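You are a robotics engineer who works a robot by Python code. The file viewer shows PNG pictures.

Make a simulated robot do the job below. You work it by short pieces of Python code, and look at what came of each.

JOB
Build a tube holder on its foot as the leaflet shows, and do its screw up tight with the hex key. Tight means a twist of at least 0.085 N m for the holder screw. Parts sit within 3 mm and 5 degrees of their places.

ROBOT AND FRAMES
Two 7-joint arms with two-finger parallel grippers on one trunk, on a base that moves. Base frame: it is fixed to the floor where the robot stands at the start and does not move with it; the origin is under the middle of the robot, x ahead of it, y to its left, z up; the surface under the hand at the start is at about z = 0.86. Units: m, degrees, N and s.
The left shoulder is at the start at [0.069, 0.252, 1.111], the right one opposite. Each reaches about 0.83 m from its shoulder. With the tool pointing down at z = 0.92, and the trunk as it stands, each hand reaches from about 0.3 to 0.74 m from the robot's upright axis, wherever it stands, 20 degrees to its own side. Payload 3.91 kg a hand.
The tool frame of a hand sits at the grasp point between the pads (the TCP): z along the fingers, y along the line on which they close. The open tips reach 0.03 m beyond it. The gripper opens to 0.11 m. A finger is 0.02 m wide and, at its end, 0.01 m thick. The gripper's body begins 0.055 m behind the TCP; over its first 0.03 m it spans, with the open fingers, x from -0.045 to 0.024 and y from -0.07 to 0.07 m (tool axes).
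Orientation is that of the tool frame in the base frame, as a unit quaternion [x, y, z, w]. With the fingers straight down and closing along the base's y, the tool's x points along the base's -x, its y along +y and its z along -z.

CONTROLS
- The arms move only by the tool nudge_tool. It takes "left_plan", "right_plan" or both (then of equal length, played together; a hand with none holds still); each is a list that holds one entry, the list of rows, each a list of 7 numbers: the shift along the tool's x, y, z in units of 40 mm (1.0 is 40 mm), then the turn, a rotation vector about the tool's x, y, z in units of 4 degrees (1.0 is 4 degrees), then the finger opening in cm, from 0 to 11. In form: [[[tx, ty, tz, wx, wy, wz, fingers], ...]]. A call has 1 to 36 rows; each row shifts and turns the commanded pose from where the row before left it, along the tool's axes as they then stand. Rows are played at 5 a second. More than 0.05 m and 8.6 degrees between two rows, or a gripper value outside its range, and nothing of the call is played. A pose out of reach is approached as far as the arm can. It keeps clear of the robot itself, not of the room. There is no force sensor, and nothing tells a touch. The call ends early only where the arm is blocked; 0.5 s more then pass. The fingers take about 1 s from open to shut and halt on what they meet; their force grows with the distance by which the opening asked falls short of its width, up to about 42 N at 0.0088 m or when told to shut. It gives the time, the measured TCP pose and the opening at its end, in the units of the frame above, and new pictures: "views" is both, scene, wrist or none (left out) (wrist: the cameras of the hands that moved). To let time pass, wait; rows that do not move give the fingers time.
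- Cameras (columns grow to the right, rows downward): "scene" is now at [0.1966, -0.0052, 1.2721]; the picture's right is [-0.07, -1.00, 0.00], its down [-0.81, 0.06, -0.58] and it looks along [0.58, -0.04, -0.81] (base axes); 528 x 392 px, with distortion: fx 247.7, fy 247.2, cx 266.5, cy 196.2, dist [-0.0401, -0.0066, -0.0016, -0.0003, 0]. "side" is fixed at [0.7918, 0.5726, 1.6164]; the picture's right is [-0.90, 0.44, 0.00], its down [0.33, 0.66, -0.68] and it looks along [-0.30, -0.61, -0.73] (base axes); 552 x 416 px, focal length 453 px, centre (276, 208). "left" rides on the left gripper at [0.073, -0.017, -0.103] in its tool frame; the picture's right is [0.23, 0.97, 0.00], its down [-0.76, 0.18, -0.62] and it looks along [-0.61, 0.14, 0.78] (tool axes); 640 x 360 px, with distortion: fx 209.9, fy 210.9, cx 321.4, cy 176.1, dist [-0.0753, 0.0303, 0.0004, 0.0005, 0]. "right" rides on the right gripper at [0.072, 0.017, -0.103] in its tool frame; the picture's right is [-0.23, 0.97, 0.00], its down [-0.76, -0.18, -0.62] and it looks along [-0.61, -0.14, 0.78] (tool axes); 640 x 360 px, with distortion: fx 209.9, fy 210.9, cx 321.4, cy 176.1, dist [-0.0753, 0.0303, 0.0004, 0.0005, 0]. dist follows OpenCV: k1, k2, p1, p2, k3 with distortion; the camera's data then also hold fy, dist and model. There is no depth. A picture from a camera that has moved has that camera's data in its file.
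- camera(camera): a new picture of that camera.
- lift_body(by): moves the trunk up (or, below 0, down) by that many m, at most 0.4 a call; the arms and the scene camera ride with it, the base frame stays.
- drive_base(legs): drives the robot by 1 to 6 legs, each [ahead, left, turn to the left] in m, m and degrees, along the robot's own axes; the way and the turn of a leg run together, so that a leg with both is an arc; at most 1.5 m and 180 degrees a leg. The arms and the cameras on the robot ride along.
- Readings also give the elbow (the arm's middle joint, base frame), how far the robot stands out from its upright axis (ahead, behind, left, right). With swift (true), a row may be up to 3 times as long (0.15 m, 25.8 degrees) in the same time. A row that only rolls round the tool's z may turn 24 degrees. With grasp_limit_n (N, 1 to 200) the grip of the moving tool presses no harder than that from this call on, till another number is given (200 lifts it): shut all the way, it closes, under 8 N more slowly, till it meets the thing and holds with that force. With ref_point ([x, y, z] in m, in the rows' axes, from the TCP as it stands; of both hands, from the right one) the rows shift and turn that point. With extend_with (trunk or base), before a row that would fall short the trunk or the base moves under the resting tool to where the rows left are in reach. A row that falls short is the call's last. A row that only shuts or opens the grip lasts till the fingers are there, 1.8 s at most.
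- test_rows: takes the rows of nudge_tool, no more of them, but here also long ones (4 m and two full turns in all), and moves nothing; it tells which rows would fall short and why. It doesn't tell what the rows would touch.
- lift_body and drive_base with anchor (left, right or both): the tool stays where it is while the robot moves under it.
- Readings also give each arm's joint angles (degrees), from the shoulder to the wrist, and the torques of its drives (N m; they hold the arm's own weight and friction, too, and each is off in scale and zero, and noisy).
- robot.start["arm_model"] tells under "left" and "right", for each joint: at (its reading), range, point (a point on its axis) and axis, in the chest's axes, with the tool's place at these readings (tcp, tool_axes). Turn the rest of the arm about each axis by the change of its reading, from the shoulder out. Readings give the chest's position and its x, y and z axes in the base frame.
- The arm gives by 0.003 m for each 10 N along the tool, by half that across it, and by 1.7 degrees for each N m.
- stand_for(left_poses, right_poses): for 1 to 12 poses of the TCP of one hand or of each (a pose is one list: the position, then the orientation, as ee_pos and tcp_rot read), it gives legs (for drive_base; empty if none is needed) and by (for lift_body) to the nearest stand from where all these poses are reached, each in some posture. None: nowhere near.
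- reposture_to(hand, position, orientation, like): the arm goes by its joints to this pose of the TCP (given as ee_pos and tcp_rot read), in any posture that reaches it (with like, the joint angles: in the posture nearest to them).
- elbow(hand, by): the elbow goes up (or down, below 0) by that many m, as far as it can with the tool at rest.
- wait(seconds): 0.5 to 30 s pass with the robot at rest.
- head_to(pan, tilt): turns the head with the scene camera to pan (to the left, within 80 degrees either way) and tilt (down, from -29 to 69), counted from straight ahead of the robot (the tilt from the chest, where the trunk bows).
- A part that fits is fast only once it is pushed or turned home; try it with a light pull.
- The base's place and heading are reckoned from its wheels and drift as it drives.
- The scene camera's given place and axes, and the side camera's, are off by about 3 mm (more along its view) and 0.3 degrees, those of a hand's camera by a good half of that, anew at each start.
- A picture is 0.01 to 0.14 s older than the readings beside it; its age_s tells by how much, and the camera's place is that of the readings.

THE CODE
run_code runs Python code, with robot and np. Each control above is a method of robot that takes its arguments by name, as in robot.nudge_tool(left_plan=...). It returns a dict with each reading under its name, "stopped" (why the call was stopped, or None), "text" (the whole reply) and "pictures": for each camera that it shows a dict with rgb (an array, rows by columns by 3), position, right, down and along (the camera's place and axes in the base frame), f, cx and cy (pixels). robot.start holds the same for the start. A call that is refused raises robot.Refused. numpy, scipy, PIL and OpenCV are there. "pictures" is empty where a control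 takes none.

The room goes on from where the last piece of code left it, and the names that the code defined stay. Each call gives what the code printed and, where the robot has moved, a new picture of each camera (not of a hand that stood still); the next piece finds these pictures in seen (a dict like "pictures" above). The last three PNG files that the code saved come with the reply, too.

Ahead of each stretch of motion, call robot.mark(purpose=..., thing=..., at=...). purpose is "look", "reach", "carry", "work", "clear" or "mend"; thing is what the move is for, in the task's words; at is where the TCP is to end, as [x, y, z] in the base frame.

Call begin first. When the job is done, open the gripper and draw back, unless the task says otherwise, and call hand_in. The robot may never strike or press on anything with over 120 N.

Request:
begin()

```text
The code runs in /workdir/runs/start0.
clock: 0.0
left_ee_pos: [0.4248, 0.2622, 1.1016]
left_tcp_rot: [0.0, 1.0, 0.001, 0.0]
left_gripper_width: 0.11
left_joint angles: [126.8, 53.0, -66.0, 114.1, -72.0, 115.2, -113.8]
left_joint torques: [15.16, -1.75, 7.35, -2.66, 0.09, 0.02, -0.03]
left_elbow: [0.2881, 0.5014, 1.1514]
right_ee_pos: [0.4213, -0.0956, 1.2084]
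right_tcp_rot: [0.0, 1.0, 0.001, 0.0]
right_gripper_width: 0.1099
right_joint angles: [144.3, 23.6, -71.2, 93.8, -62.2, 115.2, -99.4]
right_joint torques: [17.85, 1.67, 5.76, -5.53, -0.01, -0.05, 0.06]
right_elbow: [0.3492, -0.3593, 1.254]
trunk travel left (down, up): [-0.375, 0.139]
robot x, y, heading: [-0.0034, -0.0037, -0.4]
stands out: [0.473, 0.3, 0.576, 0.432]
chest position: [0.0523, 0.0003, 1.1199]
chest axes: [[0.8749, 0.0, -0.4843], [0.0, 1.0, 0.0], [0.4843, 0.0, 0.8749]]
head pan, tilt: [-4.1, 54.3]
at 0 s; pictures: scene, right, left, side
```

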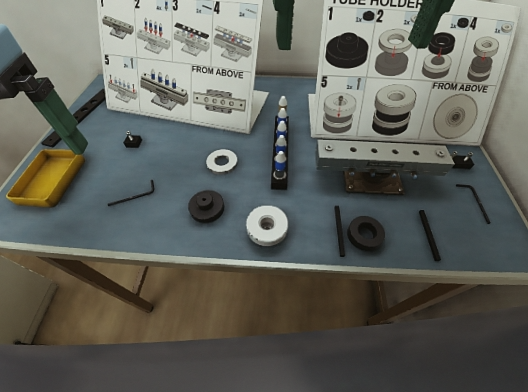

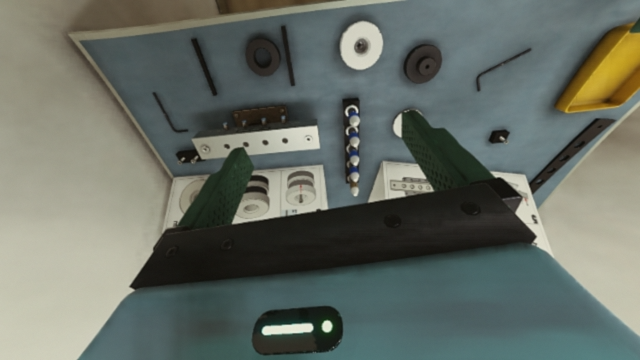

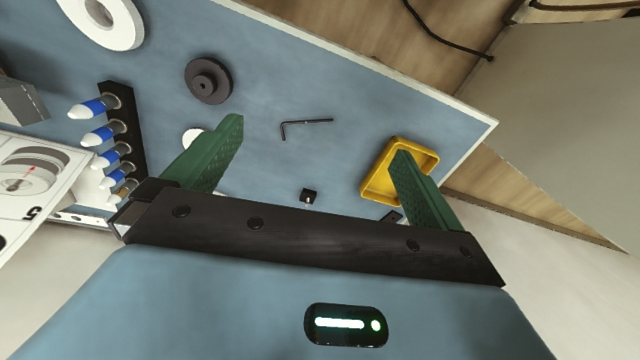

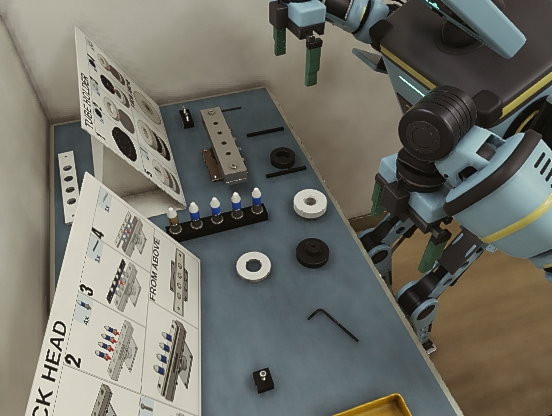

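```python
import cv2, os
from PIL import Image
print(robot.start.keys())
P=robot.start['pictures']
for k,v in P.items(): print(k,{a:(b if a!='rgb' else b.shape) for a,b in v.items()})
def sv(img,name,box=None,s=3):
    if box: img=img[box[1]:box[3],box[0]:box[2]]
    Image.fromarray(cv2.resize(np.ascontiguousarray(img),None,fx=s,fy=s,interpolation=cv2.INTER_CUBIC)).save(name)
sv(P['scene']['rgb'],'a.png',(300,0,500,150),6)
sv(P['scene']['rgb'],'b.png',(0,70,528,290),3)
sv(P['side']['rgb'],'c.png',None,2.5)
print(robot.start['arm_model'])
```

```text
dict_keys(['stopped', 'text', 'clock', 'left_ee_pos', 'left_tcp_rot', 'left_gripper_width', 'left_joint angles', 'left_joint torques', 'left_elbow', 'right_ee_pos', 'right_tcp_rot', 'right_gripper_width', 'right_joint angles', 'right_joint torques', 'right_elbow', 'trunk travel left (down, up)', 'robot x, y, heading', 'stands out', 'chest position', 'chest axes', 'head pan, tilt', 'pictures', 'arm_model'])
scene {'position': array([ 0.1966, -0.0052,  1.2721]), 'right': array([-0.0719, -0.9974,  0.    ]), 'down': array([-0.81  ,  0.0584, -0.5836]), 'along': array([ 0.5821, -0.042 , -0.8121]), 'f': 247.7, 'cx': 266.5, 'cy': 196.2, 'fy': 247.2, 'dist': array([-0.0401, -0.0066, -0.0016, -0.0003,  0.    ]), 'model': 'radial', 'age_s': 0.045, 'rgb': (392, 528, 3)}
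right {'position': array([ 0.35  , -0.0788,  1.3106]), 'right': array([2.288e-01, 9.735e-01, 7.000e-04]), 'down': array([ 0.7623, -0.1796,  0.6218]), 'along': array([ 0.6055, -0.1417, -0.7832]), 'f': 209.9, 'cx': 321.4, 'cy': 176.1, 'fy': 210.9, 'dist': array([-0.0753,  0.0303,  0.0004,  0.0005,  0.    ]), 'model': 'radial', 'age_s': 0.019, 'rgb': (360, 640, 3)}
left {'position': array([0.3518, 0.2459, 1.2051]), 'right': array([-2.283e-01,  9.735e-01, -6.000e-04]), 'down': array([0.7615, 0.1789, 0.623 ]), 'along': array([ 0.6067,  0.1418, -0.7822]), 'f': 209.9, 'cx': 321.4, 'cy': 176.1, 'fy': 210.9, 'dist': array([-0.0753,  0.0303,  0.0004,  0.0005,  0.    ]), 'model': 'radial', 'age_s': 0.035, 'rgb': (360, 640, 3)}
side {'position': array([0.7918, 0.5726, 1.6164]), 'right': array([-0.8959,  0.4443,  0.    ]), 'down': array([ 0.3257,  0.6568, -0.6801]), 'along': array([-0.3022, -0.6093, -0.7331]), 'f': 453.0, 'cx': 276.0, 'cy': 208.0, 'age_s': 0.111, 'rgb': (416, 552, 3)}
{'left': {'at': [126.83, 52.97, -66.01, 114.05, -71.96, 115.16, -113.76], 'range': [[-66.0, 170.0], [-23.0, 147.0], [-147.0, 147.0], [2.0, 144.0], [-164.0, 164.0], [-115.0, 115.0], [-172.0, 172.0]], 'point': [[0.02, 0.182, 0.0], [0.02, 0.252, 0.0], [0.0681, 0.3317, 0.036], [0.1906, 0.5012, 0.143], [0.2192, 0.435, 0.2162], [0.243, 0.262, 0.331], [0.2697, 0.262, 0.2828]], 'axis': [[0.0, -1.0, 0.0], [-0.5995, 0.0, 0.8004], [-0.482, -0.7983, -0.361], [0.8075, -0.2448, -0.5367], [-0.1141, 0.8278, -0.5493], [0.8004, 0.4041, 0.4428], [-0.4841, 0.0002, 0.875]], 'slides': [False, False, False, False, False, False, False], 'tcp': [0.335, 0.262, 0.1647], 'tool_axes': [[-0.875, -0.0013, -0.4841], [-0.001, 1.0, -0.0008], [0.4841, -0.0002, -0.875]]}, 'right': {'at': [144.34, 23.61, -71.24, 93.8, -62.19, 115.16, -99.39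], 'range': [[-66.0, 170.0], [-23.0, 147.0], [-147.0, 147.0], [2.0, 144.0], [-164.0, 164.0], [-115.0, 115.0], [-172.0, 172.0]], 'point': [[0.02, -0.182, 0.0], [0.02, -0.252, 0.0], [0.0733, -0.292, 0.0743], [0.1966, -0.3593, 0.2626], [0.2051, -0.2818, 0.3296], [0.1893, -0.0954, 0.4226], [0.2159, -0.0954, 0.3745]], 'axis': [[0.0, -1.0, 0.0], [0.8125, 0.0, -0.583], [0.5342, -0.4005, 0.7444], [-0.8444, -0.2947, 0.4474], [-0.0755, 0.8923, 0.4452], [-0.8631, 0.1651, -0.4773], [0.4841, 0.001, -0.875]], 'slides': [False, False, False, False, False, False, False], 'tcp': [0.2813, -0.0952, 0.2564], 'tool_axes': [[-0.875, 0.002, -0.4841], [0.0013, 1.0, 0.0019], [0.4841, 0.001, -0.875]]}}
at 0 s; pictures: a.png, b.png, c.png
```

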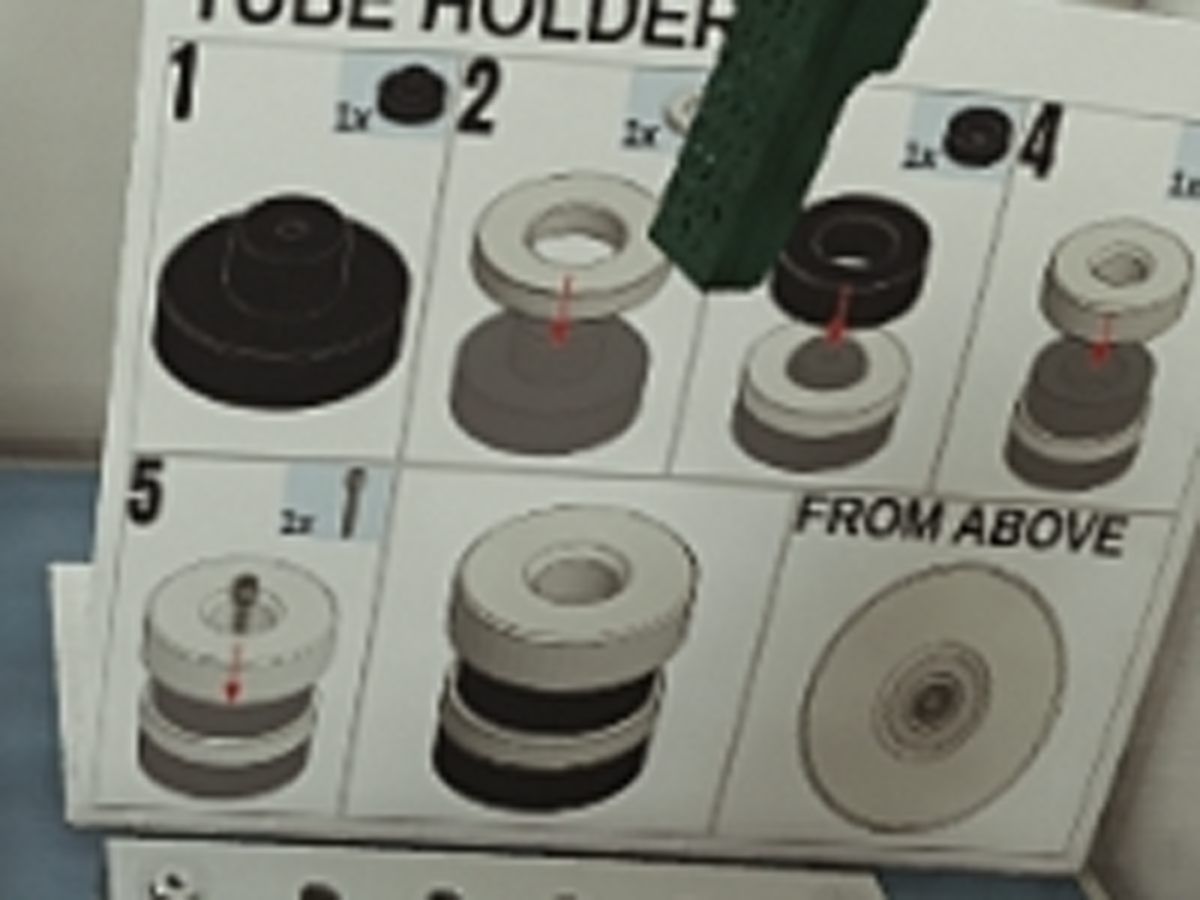

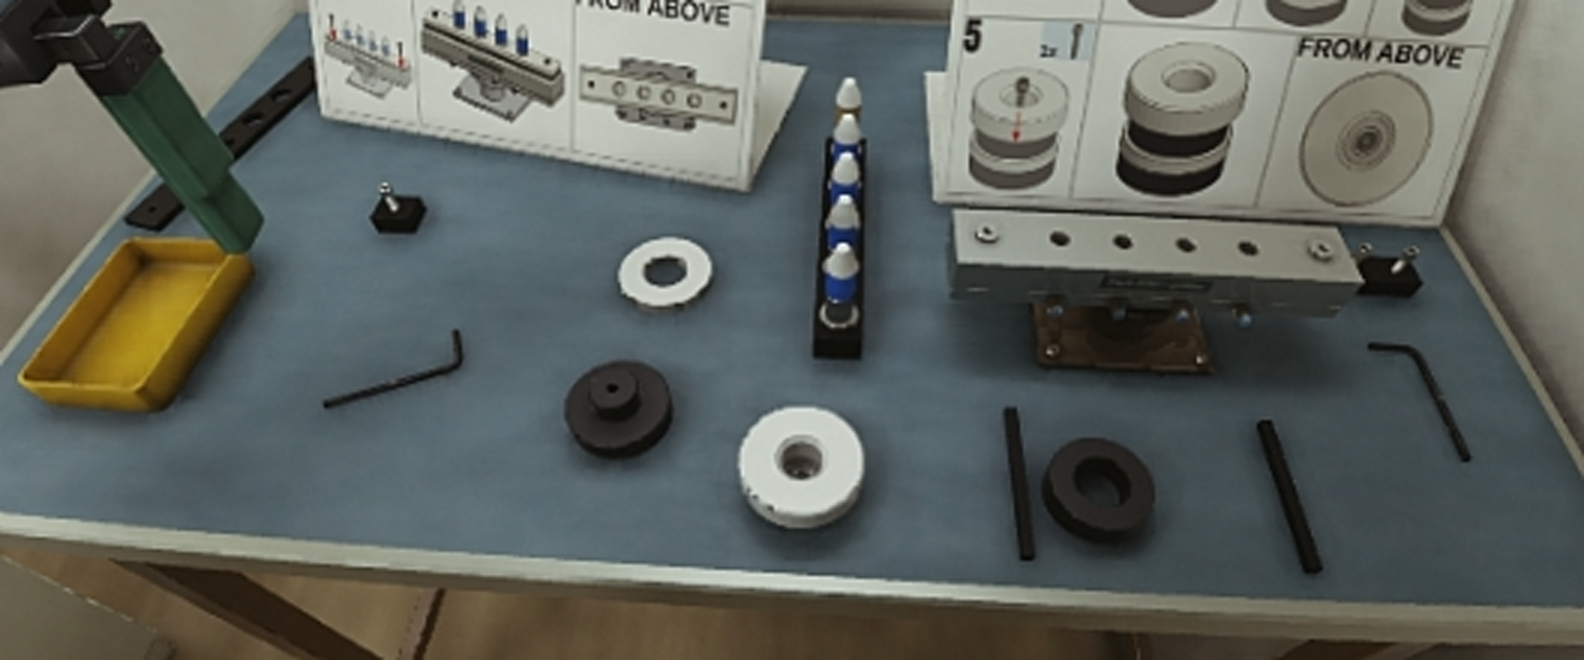

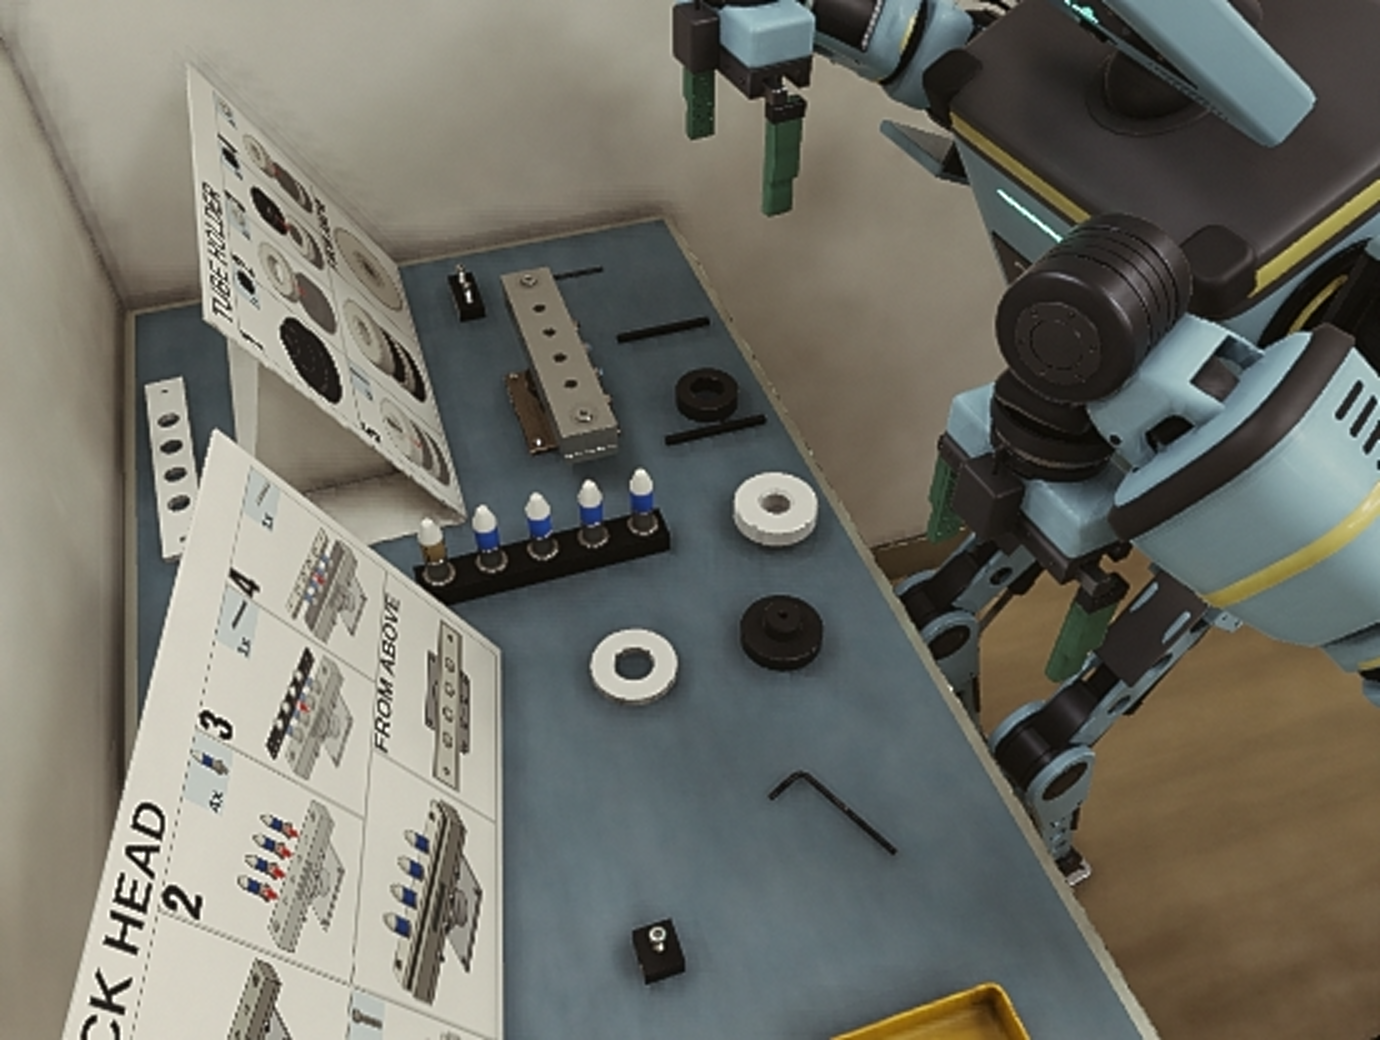

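```python
from scipy.spatial.transform import Rotation as Rot
def Kof(c):
    return np.array([[c['f'],0,c['cx']],[0,c.get('fy',c['f']),c['cy']],[0,0,1.]]), np.array(c.get('dist',np.zeros(5)),float)
def Rof(c):
    R=np.array([c['right'],c['down'],c['along']],float)
    U,_,Vt=np.linalg.svd(R); return U@Vt
def ray(c,u,v):
    K,D=Kof(c)
    p=cv2.undistortPointsIter(np.array([[[u,v]]],float),K,D,None,None,(3,50,1e-9))[0,0]
    d=Rof(c).T@np.array([p[0],p[1],1.]); return np.array(c['position'],float),d/np.linalg.norm(d)
def onz(c,u,v,z):
    o,d=ray(c,u,v); return o+d*(z-o[2])/d[2]
def proj(c,X):
    K,D=Kof(c); X=np.atleast_2d(np.array(X,float))
    Y=(X-c['position'])@Rof(c).T
    p,_=cv2.projectPoints(Y,np.zeros(3),np.zeros(3),K,D); return p[:,0,:]
def tri(obs):
    A=np.zeros((3,3));b=np.zeros(3);rs=[]
    for c,u,v in obs:
        o,d=ray(c,u,v);M=np.eye(3)-np.outer(d,d);A+=M;b+=M@o;rs.append((o,M))
    X=np.linalg.solve(A,b); return X,[round(float(np.linalg.norm(M@(X-o))*1000),1) for o,M in rs]
def avg(cam,n=8):
    L=[robot.camera(camera=cam)['pictures'][cam] for _ in range(n)]
    c=dict(L[-1]); c['rgb']=np.mean([l['rgb'].astype(float) for l in L],0); c['raw']=L[-1]['rgb']
    return c
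def crop(c,box,s=8,gam=1.0,grid=10):
    im=np.array(c['rgb'],float)[box[1]:box[3],box[0]:box[2]]
    im=255*(np.clip(im,0,255)/255)**gam
    im=cv2.resize(im.astype(np.float32),None,fx=s,fy=s,interpolation=cv2.INTER_CUBIC)
    im=np.ascontiguousarray(np.clip(im,0,255).astype(np.uint8))
    if grid:
        for u in range(-(-box[0]//grid)*grid,box[2],grid):
            x=int((u-box[0]+.5)*s); cv2.line(im,(x,0),(x,8),(255,255,0),1); cv2.putText(im,str(u),(x-12,20),0,.4,(255,255,0),1)
        for v in range(-(-box[1]//grid)*grid,box[3],grid):
            y=int((v-box[1]+.5)*s); cv2.line(im,(0,y),(8,y),(255,255,0),1); cv2.putText(im,str(v),(10,y+4),0,.4,(255,255,0),1)
    return im
def save(im,n): Image.fromarray(im).save(n)
S0={k:avg(k,10) for k in ['scene','side','left','right']}
r=robot.camera(camera='scene'); print(r['text'])
save(crop(S0['scene'],(175,140,305,255),10,.7),'a.png')
save(crop(S0['side'],(225,135,345,295),8,.7),'b.png')
save(crop(S0['right'],(230,10,450,150),7,.7),'c.png')
```

```text
taken
at 0 s; pictures: a.png, b.png, c.png
```

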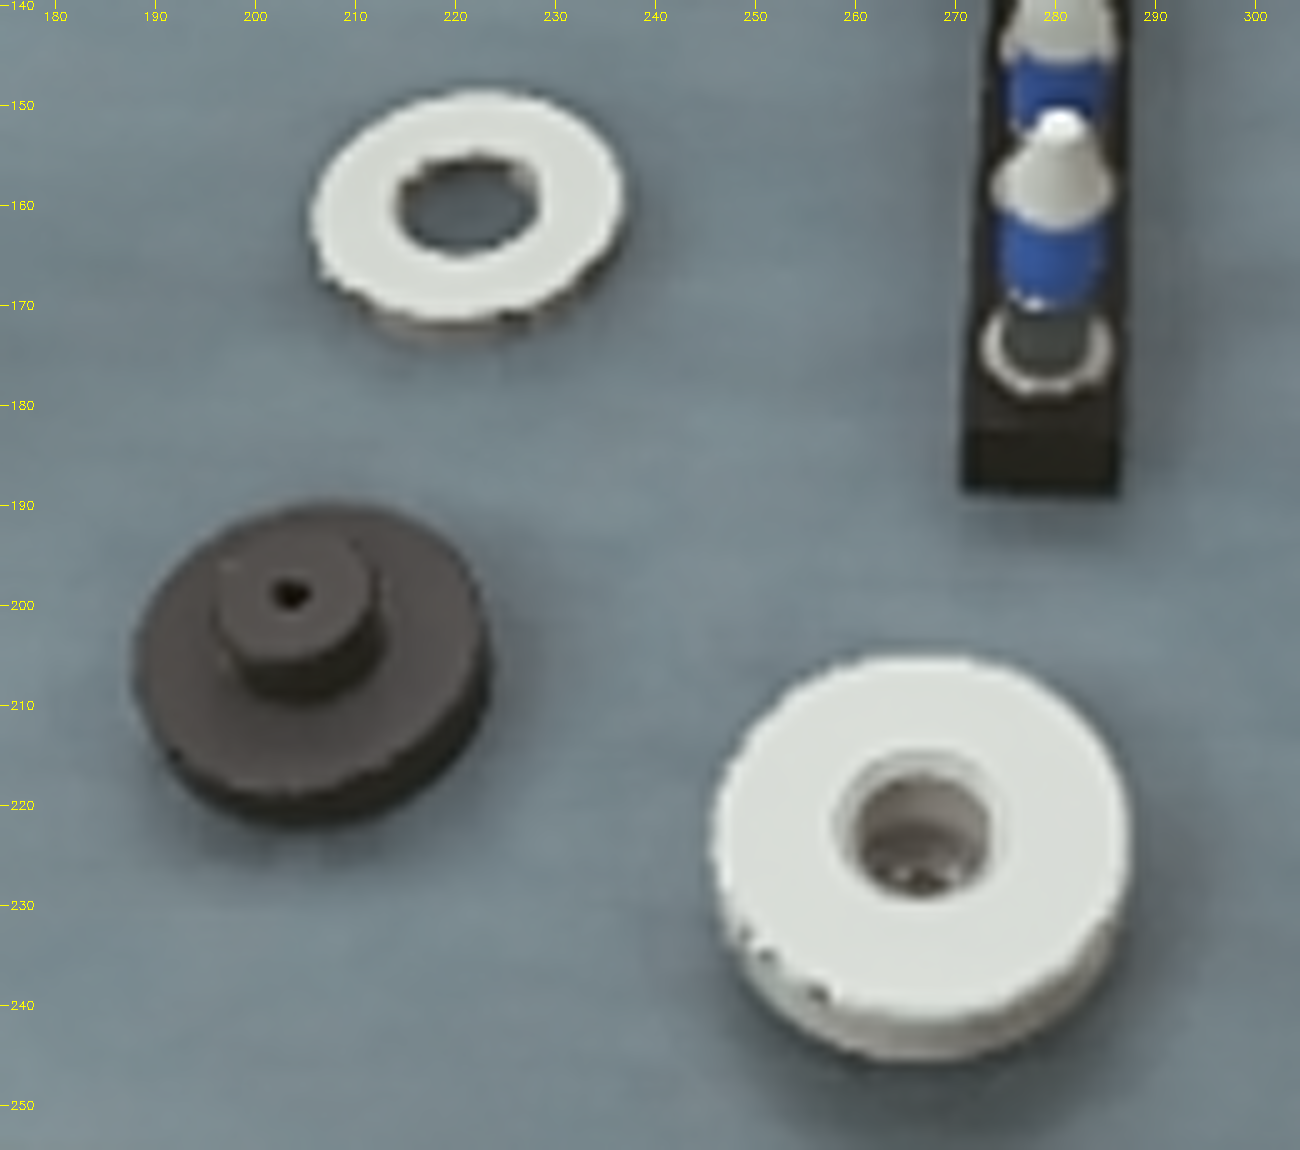

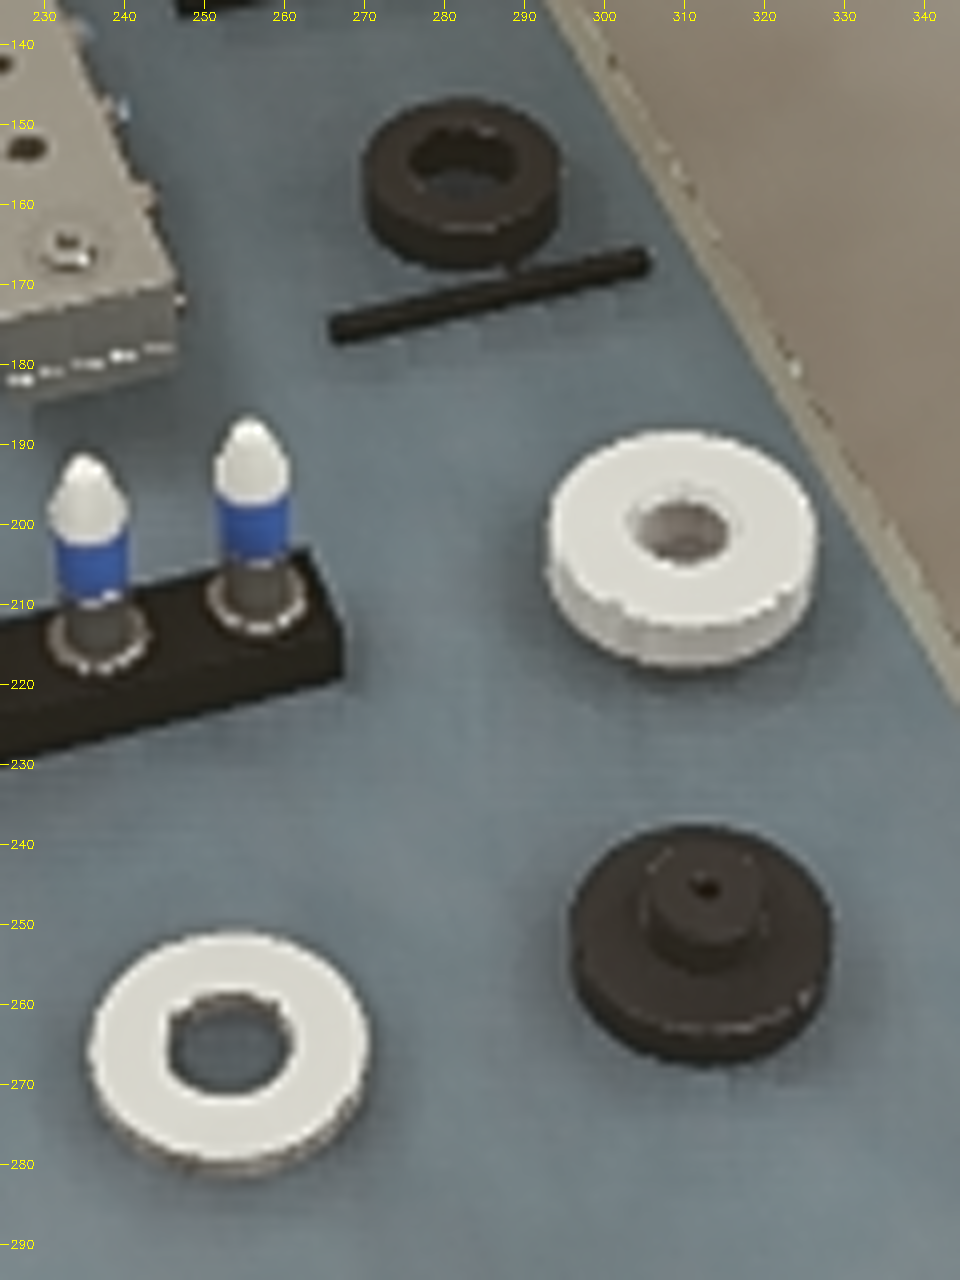

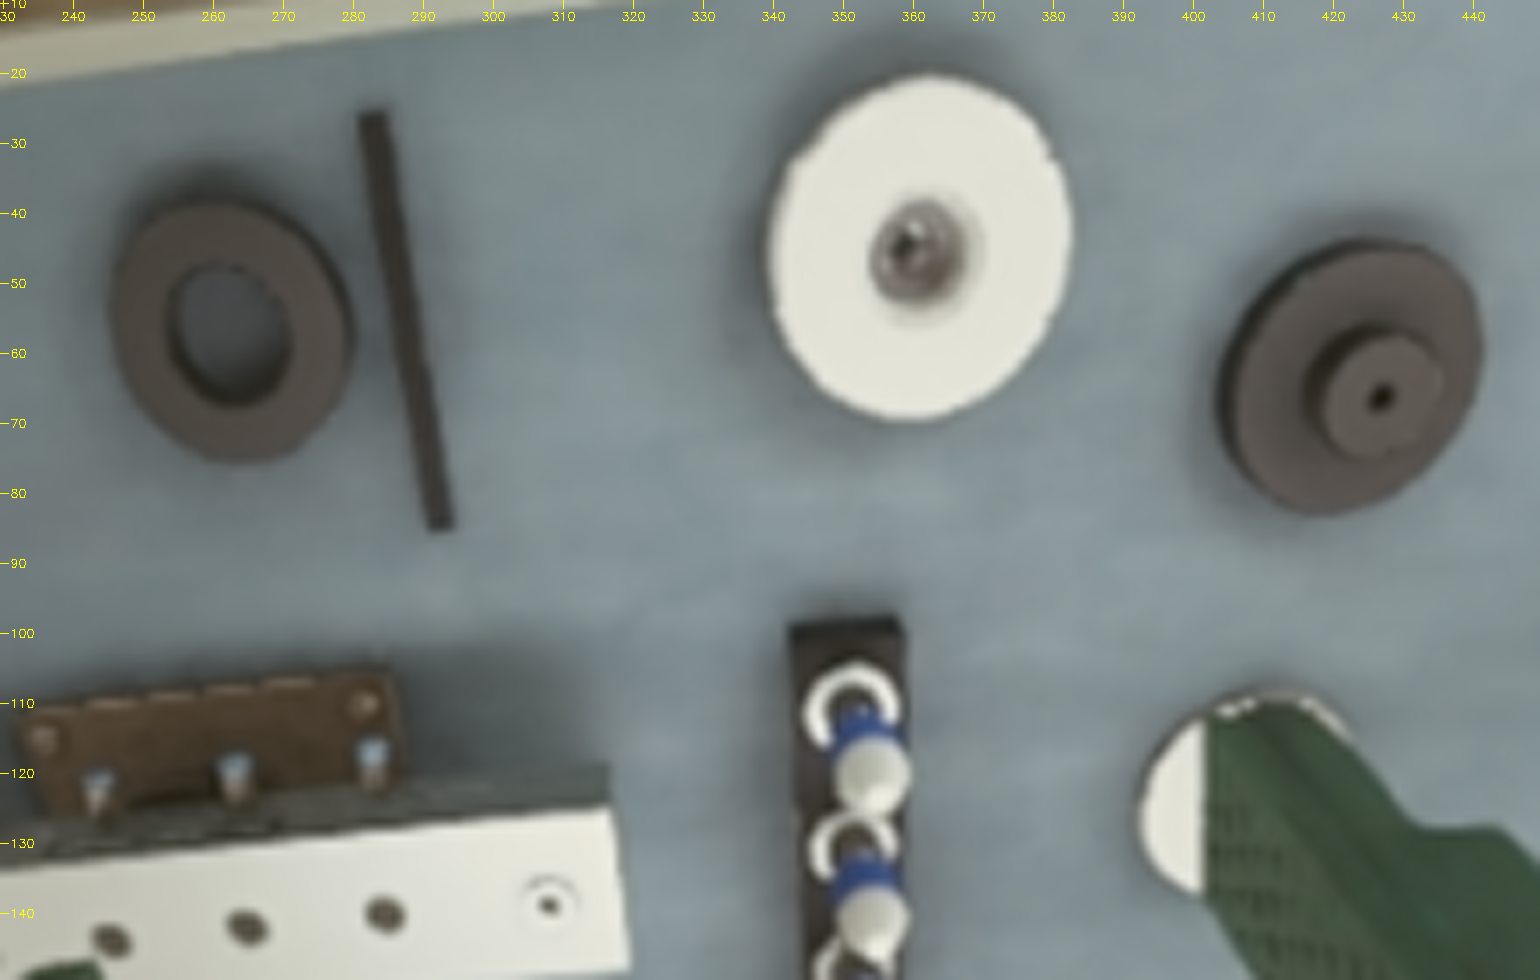

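```python
def hcat(*ims):
    H=max(i.shape[0] for i in ims)
    return np.hstack([np.pad(i,((0,H-i.shape[0]),(0,6),(0,0))) for i in ims])
def vcat(*ims):
    W=max(i.shape[1] for i in ims)
    return np.vstack([np.pad(i,((0,6),(0,W-i.shape[1]),(0,0))) for i in ims])
save(hcat(crop(S0['scene'],(100,120,165,215),10,.7),crop(S0['side'],(245,300,365,400),8,.7)),'a.png')
save(hcat(crop(S0['left'],(270,105,345,215),9,.7),crop(S0['right'],(465,35,540,150),9,.7)),'b.png')
save(vcat(hcat(crop(S0['scene'],(445,145,505,230),7,.7),crop(S0['right'],(145,85,205,170),7,.7),crop(S0['side'],(170,95,250,135),7,.7)),crop(S0['left'],(170,40,250,160),5,.7)),'c.png')
```

```text
at 0 s; pictures: a.png, b.png, c.png
```

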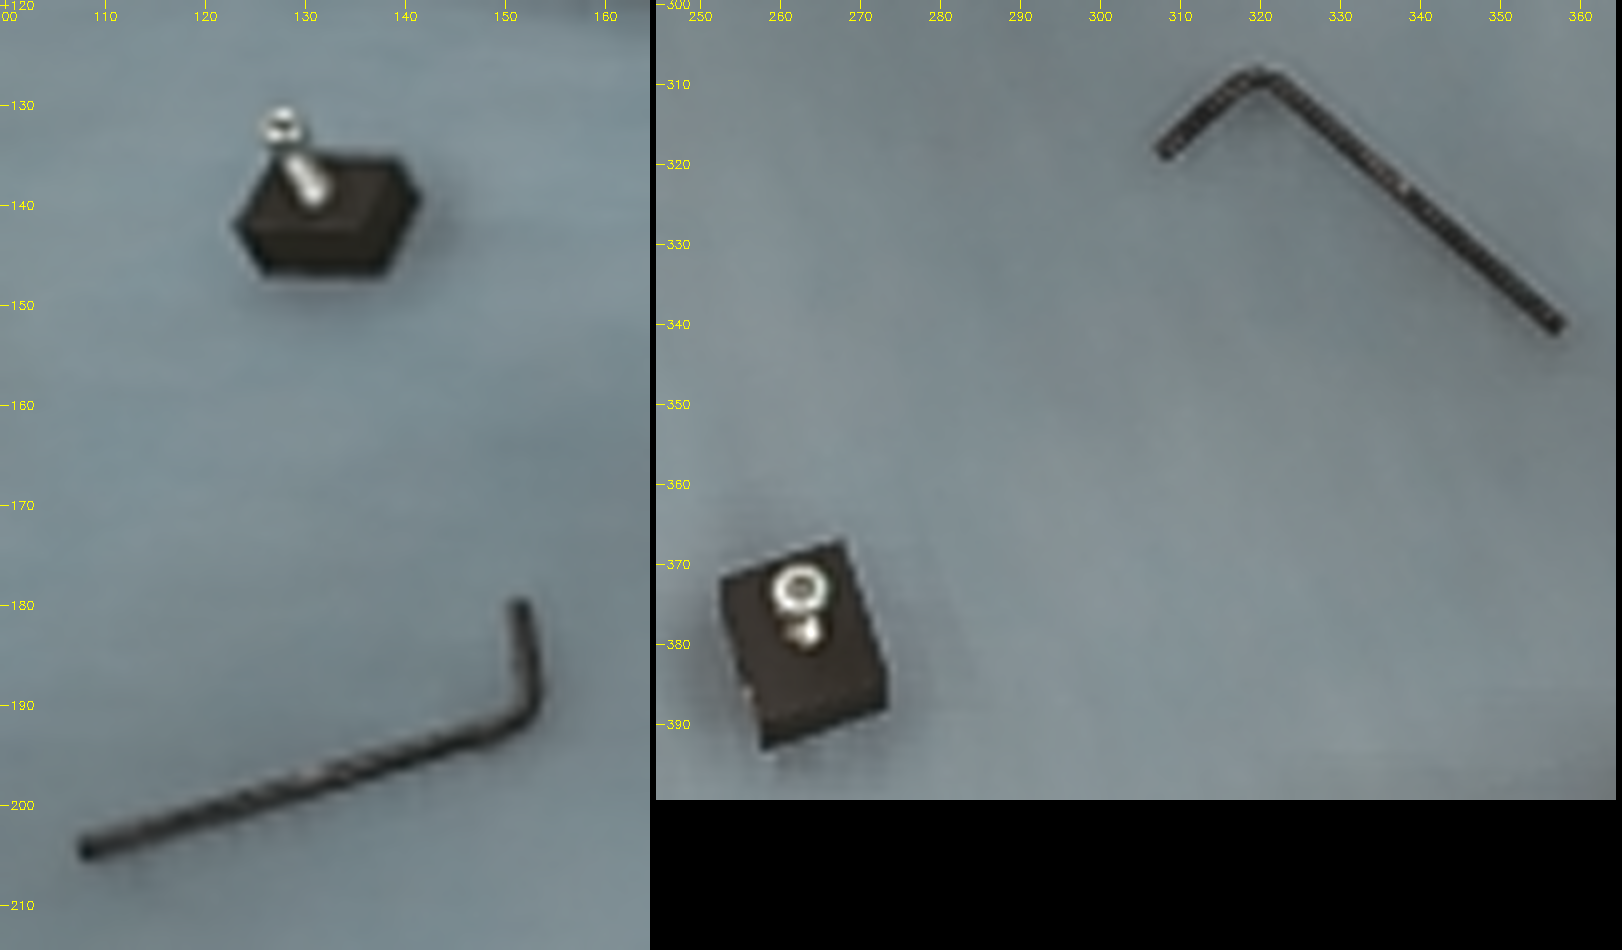

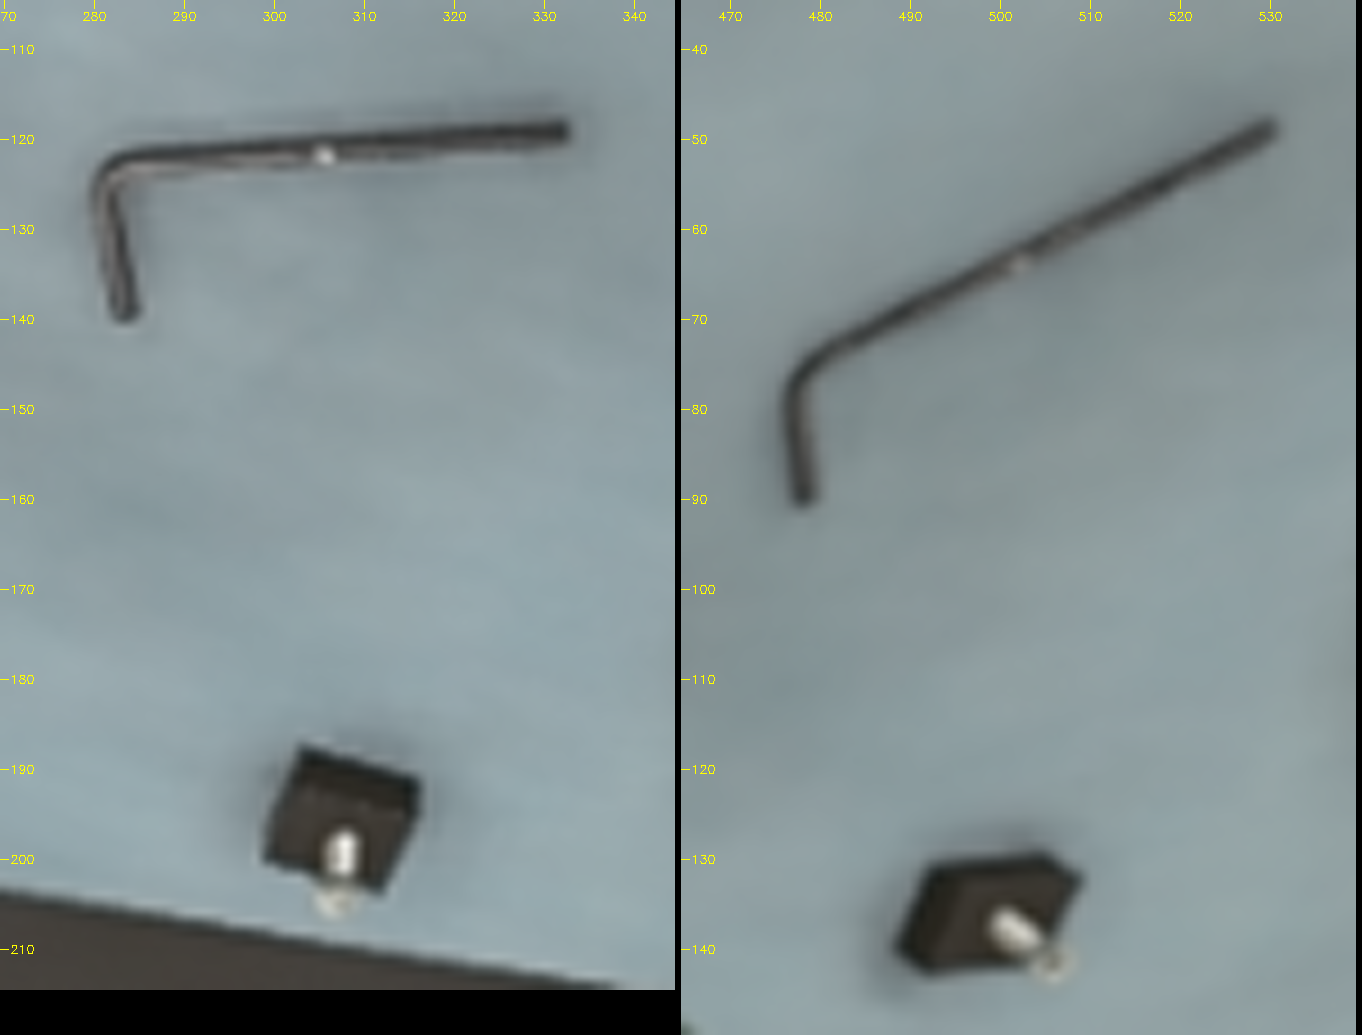

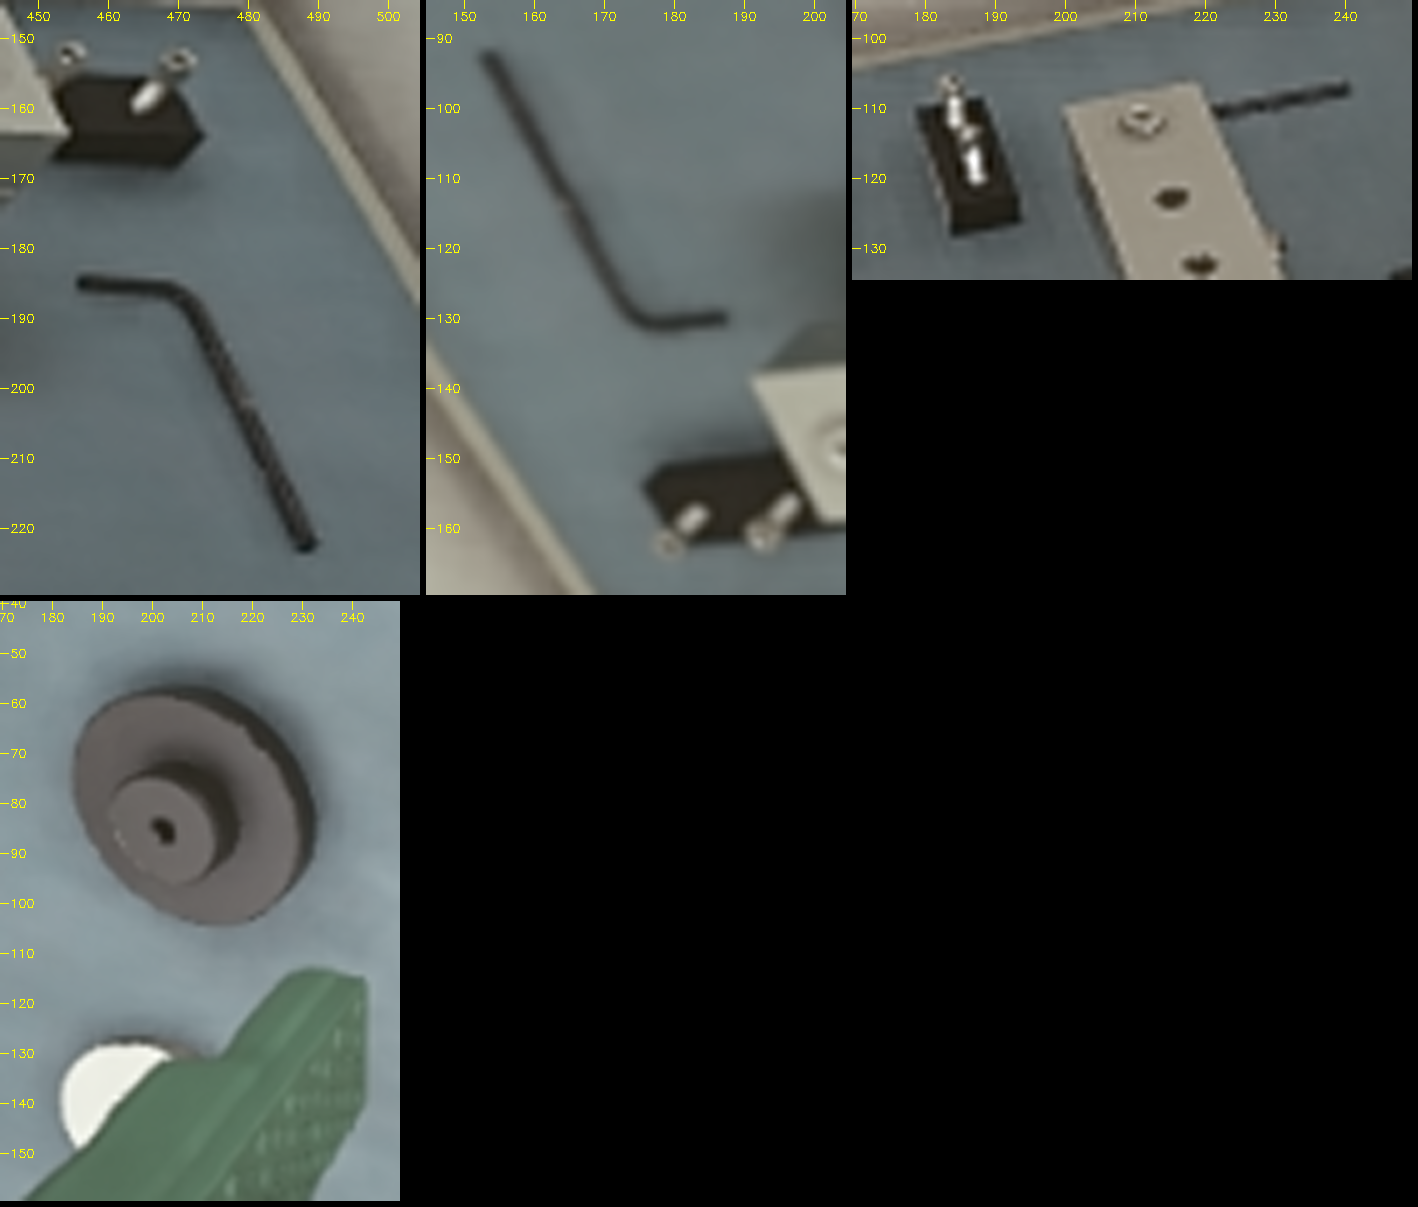

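```python
pts={
'foot':dict(scene=(203.5,198.9),side=(312.7,245.5),right=(426.9,66.3),left=(202.2,85.3)),
'screw':dict(scene=(127.7,132.1),side=(262.5,373.0),left=(306.8,204.5),right=(505.6,141.5)),
'keyL':dict(scene=(107.6,204.5),side=(357.5,340.5),left=(332.7,119.1),right=(530.5,48.6)),
'keyS':dict(scene=(151.3,179.3),side=(307.5,318.8),left=(283.5,140.2),right=(478.2,90.7)),
'keyM':dict(scene=(130.5,197.3),side=(338,323),left=(305.5,121.5),right=(502,63.7)),
'cap':dict(scene=(266.5,222.5),side=(309.8,200.2),right=(361.2,45.6)),
'wash':dict(scene=(221.3,159.8),side=(253.2,265)),
'ring':dict(side=(282.2,155),right=(262,57.3)),
'k2L':dict(scene=(488.5,223),right=(153.2,92.3),side=(240.5,107.3)),
'k2S':dict(scene=(455.8,185),right=(187.3,130)),
's2':dict(scene=(469.8,153.3),right=(179.2,162.3),side=(183.8,106.3)),
'blkA':dict(scene=(123,142),side=(273.3,383.5),left=(315.8,195),right=(508.8,132.3)),
}
for n,o in pts.items():
    X,e=tri([(S0[k],*uv) for k,uv in o.items()]); print(n,X.round(4),e)
save(crop(S0['scene'],(325,195,400,262),12,.6),'a.png')
save(crop(S0['left'],(40,0,160,65),10,1.3),'b.png')
save(crop(S0['scene'],(305,0,505,150),8,1.,0),'c.png')
```

```text
foot [0.4708 0.0945 0.8899] [1.7, 0.9, 2.6, 0.5]
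screw [0.6756 0.2893 0.8923] [2.2, 0.5, 1.0, 3.0]
keyL [0.4918 0.2986 0.8598] [2.4, 1.1, 0.5, 3.5]
keyS [0.5521 0.2203 0.8598] [2.4, 0.8, 0.7, 2.8]
keyM [0.506  0.2537 0.8613] [1.9, 0.8, 0.7, 2.7]
cap [ 0.4121 -0.0208  0.8882] [2.0, 1.4, 3.0]
wash [0.5944 0.069  0.867 ] [1.0, 1.0]
ring [ 0.3884 -0.2033  0.8698] [1.1, 1.1]
k2L [ 0.3937 -0.4614  0.8572] [1.8, 2.2, 1.9]
k2S [ 0.4858 -0.4332  0.8679] [1.3, 1.3]
s2 [ 0.5506 -0.4865  0.8929] [1.8, 2.3, 1.8]
blkA [0.664  0.3058 0.8728] [2.2, 0.5, 0.6, 2.0]
at 0 s; pictures: a.png, b.png, c.png
```

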